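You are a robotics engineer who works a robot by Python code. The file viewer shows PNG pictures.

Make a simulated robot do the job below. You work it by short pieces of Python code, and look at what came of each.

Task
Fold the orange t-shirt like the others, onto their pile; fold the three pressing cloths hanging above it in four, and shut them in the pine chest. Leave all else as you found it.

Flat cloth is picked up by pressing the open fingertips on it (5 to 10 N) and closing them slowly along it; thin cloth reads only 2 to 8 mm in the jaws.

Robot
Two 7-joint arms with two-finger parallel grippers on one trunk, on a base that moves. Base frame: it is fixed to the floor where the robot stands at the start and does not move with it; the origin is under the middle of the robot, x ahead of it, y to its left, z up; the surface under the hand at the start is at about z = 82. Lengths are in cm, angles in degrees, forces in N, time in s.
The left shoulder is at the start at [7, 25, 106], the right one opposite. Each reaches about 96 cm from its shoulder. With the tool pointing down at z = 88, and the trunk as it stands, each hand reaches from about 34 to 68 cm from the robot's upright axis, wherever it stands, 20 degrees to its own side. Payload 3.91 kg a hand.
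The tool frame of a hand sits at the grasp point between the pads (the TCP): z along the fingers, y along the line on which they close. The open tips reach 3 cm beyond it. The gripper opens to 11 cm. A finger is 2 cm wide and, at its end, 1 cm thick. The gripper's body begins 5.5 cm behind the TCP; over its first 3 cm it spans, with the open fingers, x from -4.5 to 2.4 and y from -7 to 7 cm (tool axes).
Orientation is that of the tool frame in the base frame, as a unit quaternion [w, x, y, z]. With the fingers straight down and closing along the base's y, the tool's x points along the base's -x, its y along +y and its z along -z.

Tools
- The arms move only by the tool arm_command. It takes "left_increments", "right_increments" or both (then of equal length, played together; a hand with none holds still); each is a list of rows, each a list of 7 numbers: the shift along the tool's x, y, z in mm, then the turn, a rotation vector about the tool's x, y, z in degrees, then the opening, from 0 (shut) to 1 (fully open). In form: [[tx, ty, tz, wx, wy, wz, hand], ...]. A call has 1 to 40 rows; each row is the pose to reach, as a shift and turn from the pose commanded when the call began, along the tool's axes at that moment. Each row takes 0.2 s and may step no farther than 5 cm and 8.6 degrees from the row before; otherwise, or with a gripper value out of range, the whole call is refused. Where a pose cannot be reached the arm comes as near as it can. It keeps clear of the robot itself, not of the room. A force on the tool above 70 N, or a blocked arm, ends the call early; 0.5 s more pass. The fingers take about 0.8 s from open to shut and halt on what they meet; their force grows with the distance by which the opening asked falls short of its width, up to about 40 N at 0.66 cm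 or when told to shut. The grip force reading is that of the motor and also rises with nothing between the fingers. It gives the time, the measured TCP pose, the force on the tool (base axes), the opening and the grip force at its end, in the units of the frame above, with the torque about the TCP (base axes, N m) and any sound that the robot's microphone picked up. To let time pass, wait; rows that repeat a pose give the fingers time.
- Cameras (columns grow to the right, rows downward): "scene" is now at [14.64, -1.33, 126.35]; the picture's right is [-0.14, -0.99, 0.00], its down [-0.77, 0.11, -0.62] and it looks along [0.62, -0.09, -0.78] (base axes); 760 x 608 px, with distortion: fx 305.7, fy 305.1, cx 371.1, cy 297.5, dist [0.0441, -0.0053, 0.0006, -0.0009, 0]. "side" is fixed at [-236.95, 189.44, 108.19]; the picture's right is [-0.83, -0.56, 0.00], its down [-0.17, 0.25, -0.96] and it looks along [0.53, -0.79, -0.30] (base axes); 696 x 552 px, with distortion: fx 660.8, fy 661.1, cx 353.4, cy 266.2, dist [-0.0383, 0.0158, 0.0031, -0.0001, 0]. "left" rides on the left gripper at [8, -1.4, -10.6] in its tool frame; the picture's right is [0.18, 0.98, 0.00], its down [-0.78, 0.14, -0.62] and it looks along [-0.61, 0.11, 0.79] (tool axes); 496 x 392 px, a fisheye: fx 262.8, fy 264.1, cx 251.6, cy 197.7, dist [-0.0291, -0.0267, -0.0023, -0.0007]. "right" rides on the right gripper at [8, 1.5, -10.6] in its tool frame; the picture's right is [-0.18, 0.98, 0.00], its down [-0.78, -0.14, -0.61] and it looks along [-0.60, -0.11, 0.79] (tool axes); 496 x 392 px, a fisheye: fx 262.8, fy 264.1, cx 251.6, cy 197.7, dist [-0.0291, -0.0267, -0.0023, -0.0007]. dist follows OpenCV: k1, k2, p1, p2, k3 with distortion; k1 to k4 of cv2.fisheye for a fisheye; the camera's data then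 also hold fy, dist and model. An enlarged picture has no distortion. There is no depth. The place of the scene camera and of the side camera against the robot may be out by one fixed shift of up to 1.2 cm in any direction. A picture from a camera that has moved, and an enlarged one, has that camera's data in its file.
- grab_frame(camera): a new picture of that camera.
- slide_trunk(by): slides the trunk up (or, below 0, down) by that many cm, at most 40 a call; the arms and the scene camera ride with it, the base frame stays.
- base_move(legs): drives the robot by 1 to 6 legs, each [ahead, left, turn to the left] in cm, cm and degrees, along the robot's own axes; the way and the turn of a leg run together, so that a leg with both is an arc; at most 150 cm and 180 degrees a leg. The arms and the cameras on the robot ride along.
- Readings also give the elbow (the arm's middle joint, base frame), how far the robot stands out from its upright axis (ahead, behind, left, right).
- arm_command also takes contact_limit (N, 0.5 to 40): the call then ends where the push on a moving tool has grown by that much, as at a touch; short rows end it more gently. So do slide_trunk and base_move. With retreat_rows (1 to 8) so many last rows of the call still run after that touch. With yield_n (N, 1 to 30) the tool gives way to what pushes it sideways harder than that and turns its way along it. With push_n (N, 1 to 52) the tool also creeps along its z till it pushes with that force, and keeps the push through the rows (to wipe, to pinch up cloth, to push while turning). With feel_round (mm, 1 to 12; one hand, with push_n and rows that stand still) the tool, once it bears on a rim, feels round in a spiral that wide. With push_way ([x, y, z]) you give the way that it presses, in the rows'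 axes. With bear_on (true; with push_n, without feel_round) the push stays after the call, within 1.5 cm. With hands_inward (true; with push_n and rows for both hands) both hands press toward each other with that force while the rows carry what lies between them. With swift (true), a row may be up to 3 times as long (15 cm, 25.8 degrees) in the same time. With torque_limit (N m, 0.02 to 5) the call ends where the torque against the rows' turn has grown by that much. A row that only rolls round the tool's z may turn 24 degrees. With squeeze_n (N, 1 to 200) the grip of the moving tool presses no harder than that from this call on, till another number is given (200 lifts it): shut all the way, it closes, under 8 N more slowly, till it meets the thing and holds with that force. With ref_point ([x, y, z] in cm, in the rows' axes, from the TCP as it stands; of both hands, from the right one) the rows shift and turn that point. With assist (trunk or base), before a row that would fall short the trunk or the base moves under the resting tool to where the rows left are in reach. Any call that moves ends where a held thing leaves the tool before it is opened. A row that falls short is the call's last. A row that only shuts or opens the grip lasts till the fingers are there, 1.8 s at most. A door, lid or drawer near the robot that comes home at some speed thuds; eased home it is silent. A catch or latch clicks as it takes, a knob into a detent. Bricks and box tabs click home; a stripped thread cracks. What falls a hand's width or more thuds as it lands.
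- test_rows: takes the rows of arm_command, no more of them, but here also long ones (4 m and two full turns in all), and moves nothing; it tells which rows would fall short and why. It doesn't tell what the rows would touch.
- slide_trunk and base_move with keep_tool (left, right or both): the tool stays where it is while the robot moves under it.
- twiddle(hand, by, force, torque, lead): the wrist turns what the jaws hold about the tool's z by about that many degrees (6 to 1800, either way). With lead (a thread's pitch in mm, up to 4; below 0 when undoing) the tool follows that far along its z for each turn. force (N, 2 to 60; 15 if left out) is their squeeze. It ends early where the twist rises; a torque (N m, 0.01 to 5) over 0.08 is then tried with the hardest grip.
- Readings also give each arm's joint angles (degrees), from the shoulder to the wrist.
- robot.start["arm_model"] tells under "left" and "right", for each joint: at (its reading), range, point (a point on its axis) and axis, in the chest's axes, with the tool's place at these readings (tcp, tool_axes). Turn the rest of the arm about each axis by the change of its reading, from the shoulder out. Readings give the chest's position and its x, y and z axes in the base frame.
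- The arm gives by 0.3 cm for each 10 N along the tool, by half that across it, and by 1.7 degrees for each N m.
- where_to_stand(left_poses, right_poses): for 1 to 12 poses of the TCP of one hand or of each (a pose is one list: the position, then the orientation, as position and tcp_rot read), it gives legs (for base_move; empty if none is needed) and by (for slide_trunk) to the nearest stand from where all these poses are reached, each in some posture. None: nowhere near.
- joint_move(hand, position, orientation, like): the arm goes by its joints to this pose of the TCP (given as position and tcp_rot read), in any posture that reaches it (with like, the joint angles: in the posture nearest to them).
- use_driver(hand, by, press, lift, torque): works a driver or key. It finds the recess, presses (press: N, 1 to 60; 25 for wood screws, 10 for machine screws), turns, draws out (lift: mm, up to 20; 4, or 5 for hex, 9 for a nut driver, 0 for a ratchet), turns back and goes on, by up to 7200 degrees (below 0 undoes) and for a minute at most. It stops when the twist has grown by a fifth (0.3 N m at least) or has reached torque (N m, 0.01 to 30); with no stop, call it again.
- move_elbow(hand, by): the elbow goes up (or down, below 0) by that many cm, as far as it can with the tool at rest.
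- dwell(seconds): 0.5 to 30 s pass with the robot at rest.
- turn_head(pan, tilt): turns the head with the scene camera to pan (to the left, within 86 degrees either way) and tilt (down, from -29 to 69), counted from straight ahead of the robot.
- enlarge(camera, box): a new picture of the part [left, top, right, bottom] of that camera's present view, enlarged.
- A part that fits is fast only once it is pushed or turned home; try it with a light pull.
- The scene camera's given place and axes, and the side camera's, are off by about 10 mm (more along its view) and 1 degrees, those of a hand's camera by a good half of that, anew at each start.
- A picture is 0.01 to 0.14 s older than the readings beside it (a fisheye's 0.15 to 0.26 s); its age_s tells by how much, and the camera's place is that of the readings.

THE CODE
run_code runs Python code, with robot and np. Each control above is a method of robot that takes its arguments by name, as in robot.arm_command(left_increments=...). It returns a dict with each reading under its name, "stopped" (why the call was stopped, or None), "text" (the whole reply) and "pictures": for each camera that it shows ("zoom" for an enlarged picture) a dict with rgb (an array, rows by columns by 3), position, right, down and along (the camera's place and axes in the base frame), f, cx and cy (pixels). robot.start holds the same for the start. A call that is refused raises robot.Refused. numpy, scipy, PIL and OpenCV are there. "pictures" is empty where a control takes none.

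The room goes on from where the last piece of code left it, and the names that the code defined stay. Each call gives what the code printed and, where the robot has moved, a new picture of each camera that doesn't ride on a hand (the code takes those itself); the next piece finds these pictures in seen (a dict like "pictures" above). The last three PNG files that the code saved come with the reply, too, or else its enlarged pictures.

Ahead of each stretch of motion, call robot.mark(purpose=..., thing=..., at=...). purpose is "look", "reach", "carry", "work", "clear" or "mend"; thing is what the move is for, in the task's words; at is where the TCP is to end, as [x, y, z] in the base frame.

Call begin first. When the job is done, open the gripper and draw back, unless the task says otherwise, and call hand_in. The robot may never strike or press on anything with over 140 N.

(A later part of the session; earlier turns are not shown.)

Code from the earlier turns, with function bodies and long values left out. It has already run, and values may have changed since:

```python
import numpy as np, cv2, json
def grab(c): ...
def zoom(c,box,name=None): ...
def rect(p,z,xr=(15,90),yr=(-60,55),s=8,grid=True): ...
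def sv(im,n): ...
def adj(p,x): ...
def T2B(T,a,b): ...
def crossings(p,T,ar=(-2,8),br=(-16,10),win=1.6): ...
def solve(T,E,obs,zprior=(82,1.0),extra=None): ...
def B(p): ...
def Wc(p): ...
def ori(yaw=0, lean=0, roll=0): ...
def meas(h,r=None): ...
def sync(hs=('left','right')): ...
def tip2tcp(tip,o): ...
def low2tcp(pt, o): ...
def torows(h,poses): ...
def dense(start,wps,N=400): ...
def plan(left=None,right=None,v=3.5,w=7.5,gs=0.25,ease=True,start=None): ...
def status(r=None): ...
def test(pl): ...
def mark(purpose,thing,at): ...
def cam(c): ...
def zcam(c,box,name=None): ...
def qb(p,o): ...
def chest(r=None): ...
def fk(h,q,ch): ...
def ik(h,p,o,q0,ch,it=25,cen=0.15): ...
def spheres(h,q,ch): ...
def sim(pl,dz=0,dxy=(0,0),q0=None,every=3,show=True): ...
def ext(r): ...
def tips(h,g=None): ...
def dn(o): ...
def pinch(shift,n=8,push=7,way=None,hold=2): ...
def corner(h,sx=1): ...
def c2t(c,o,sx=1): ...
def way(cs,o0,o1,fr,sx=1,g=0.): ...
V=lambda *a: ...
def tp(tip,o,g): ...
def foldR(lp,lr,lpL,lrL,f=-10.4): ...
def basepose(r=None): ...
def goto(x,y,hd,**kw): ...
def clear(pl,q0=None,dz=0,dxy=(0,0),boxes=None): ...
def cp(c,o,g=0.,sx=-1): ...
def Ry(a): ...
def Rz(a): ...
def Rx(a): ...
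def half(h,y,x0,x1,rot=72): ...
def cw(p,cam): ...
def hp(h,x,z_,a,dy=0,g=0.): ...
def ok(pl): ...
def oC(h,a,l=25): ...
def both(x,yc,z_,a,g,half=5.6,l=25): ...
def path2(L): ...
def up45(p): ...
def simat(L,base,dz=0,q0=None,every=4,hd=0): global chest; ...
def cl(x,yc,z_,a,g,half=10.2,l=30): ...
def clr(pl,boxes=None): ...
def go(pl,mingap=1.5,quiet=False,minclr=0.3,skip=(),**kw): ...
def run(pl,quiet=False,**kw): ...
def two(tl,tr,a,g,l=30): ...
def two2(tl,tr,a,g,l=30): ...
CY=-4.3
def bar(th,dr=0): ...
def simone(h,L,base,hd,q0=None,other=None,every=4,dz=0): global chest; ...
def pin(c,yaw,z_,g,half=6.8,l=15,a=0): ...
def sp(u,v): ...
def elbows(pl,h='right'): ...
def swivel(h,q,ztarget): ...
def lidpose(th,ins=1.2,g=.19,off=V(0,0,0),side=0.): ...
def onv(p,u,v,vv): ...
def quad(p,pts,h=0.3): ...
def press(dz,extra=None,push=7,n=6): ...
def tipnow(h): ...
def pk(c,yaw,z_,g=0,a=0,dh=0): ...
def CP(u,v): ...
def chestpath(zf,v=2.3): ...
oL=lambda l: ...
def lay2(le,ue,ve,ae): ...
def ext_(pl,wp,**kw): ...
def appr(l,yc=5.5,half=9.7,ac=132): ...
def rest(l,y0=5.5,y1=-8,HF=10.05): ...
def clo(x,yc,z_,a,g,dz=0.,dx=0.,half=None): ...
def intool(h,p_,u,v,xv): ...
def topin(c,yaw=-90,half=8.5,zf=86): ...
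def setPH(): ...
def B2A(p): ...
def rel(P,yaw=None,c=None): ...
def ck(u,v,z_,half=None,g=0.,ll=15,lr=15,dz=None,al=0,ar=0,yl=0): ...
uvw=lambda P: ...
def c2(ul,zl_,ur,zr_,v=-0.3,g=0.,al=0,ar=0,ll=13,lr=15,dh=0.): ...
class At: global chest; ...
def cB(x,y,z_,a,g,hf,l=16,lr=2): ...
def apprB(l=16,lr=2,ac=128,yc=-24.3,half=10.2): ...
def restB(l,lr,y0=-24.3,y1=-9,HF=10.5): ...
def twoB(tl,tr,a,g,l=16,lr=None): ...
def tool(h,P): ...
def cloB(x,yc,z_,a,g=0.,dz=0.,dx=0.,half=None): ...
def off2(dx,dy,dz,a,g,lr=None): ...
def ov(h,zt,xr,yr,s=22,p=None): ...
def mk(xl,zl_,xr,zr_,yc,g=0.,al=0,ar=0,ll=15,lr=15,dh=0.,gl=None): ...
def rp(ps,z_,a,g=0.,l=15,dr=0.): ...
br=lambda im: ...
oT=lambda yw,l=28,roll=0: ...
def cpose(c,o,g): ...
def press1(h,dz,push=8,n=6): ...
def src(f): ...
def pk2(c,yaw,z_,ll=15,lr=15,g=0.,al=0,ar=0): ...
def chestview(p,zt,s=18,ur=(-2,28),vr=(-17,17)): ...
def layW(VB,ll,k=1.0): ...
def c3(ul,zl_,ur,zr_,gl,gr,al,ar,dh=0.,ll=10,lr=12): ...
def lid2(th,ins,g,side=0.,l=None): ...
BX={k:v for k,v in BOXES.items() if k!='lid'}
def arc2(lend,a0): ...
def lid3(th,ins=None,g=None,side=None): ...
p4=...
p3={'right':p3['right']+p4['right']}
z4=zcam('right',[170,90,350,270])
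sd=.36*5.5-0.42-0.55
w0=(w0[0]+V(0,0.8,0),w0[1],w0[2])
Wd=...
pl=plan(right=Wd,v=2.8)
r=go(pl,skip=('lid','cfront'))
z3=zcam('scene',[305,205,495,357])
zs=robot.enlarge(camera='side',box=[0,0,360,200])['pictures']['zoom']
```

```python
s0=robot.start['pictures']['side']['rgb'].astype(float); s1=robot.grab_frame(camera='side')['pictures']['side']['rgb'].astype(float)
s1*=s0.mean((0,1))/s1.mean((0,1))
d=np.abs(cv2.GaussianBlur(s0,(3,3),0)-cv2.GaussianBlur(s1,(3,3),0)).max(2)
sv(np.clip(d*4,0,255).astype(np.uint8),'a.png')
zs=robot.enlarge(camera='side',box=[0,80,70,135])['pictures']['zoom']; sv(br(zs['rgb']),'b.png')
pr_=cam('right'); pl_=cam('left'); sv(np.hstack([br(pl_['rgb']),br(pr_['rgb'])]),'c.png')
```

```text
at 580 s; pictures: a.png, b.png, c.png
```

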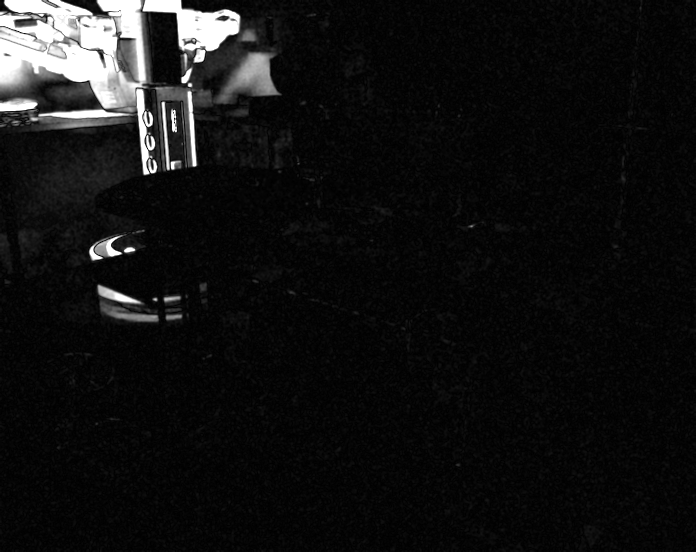

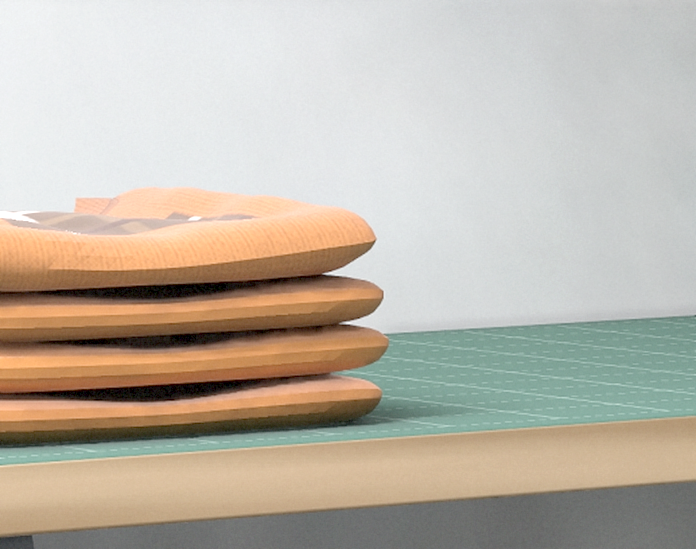

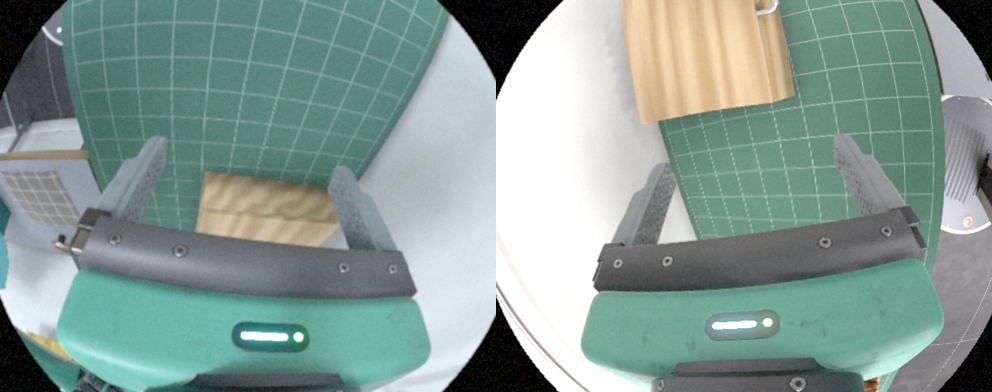

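Request:
hand_in()

```text
Handed in.
```

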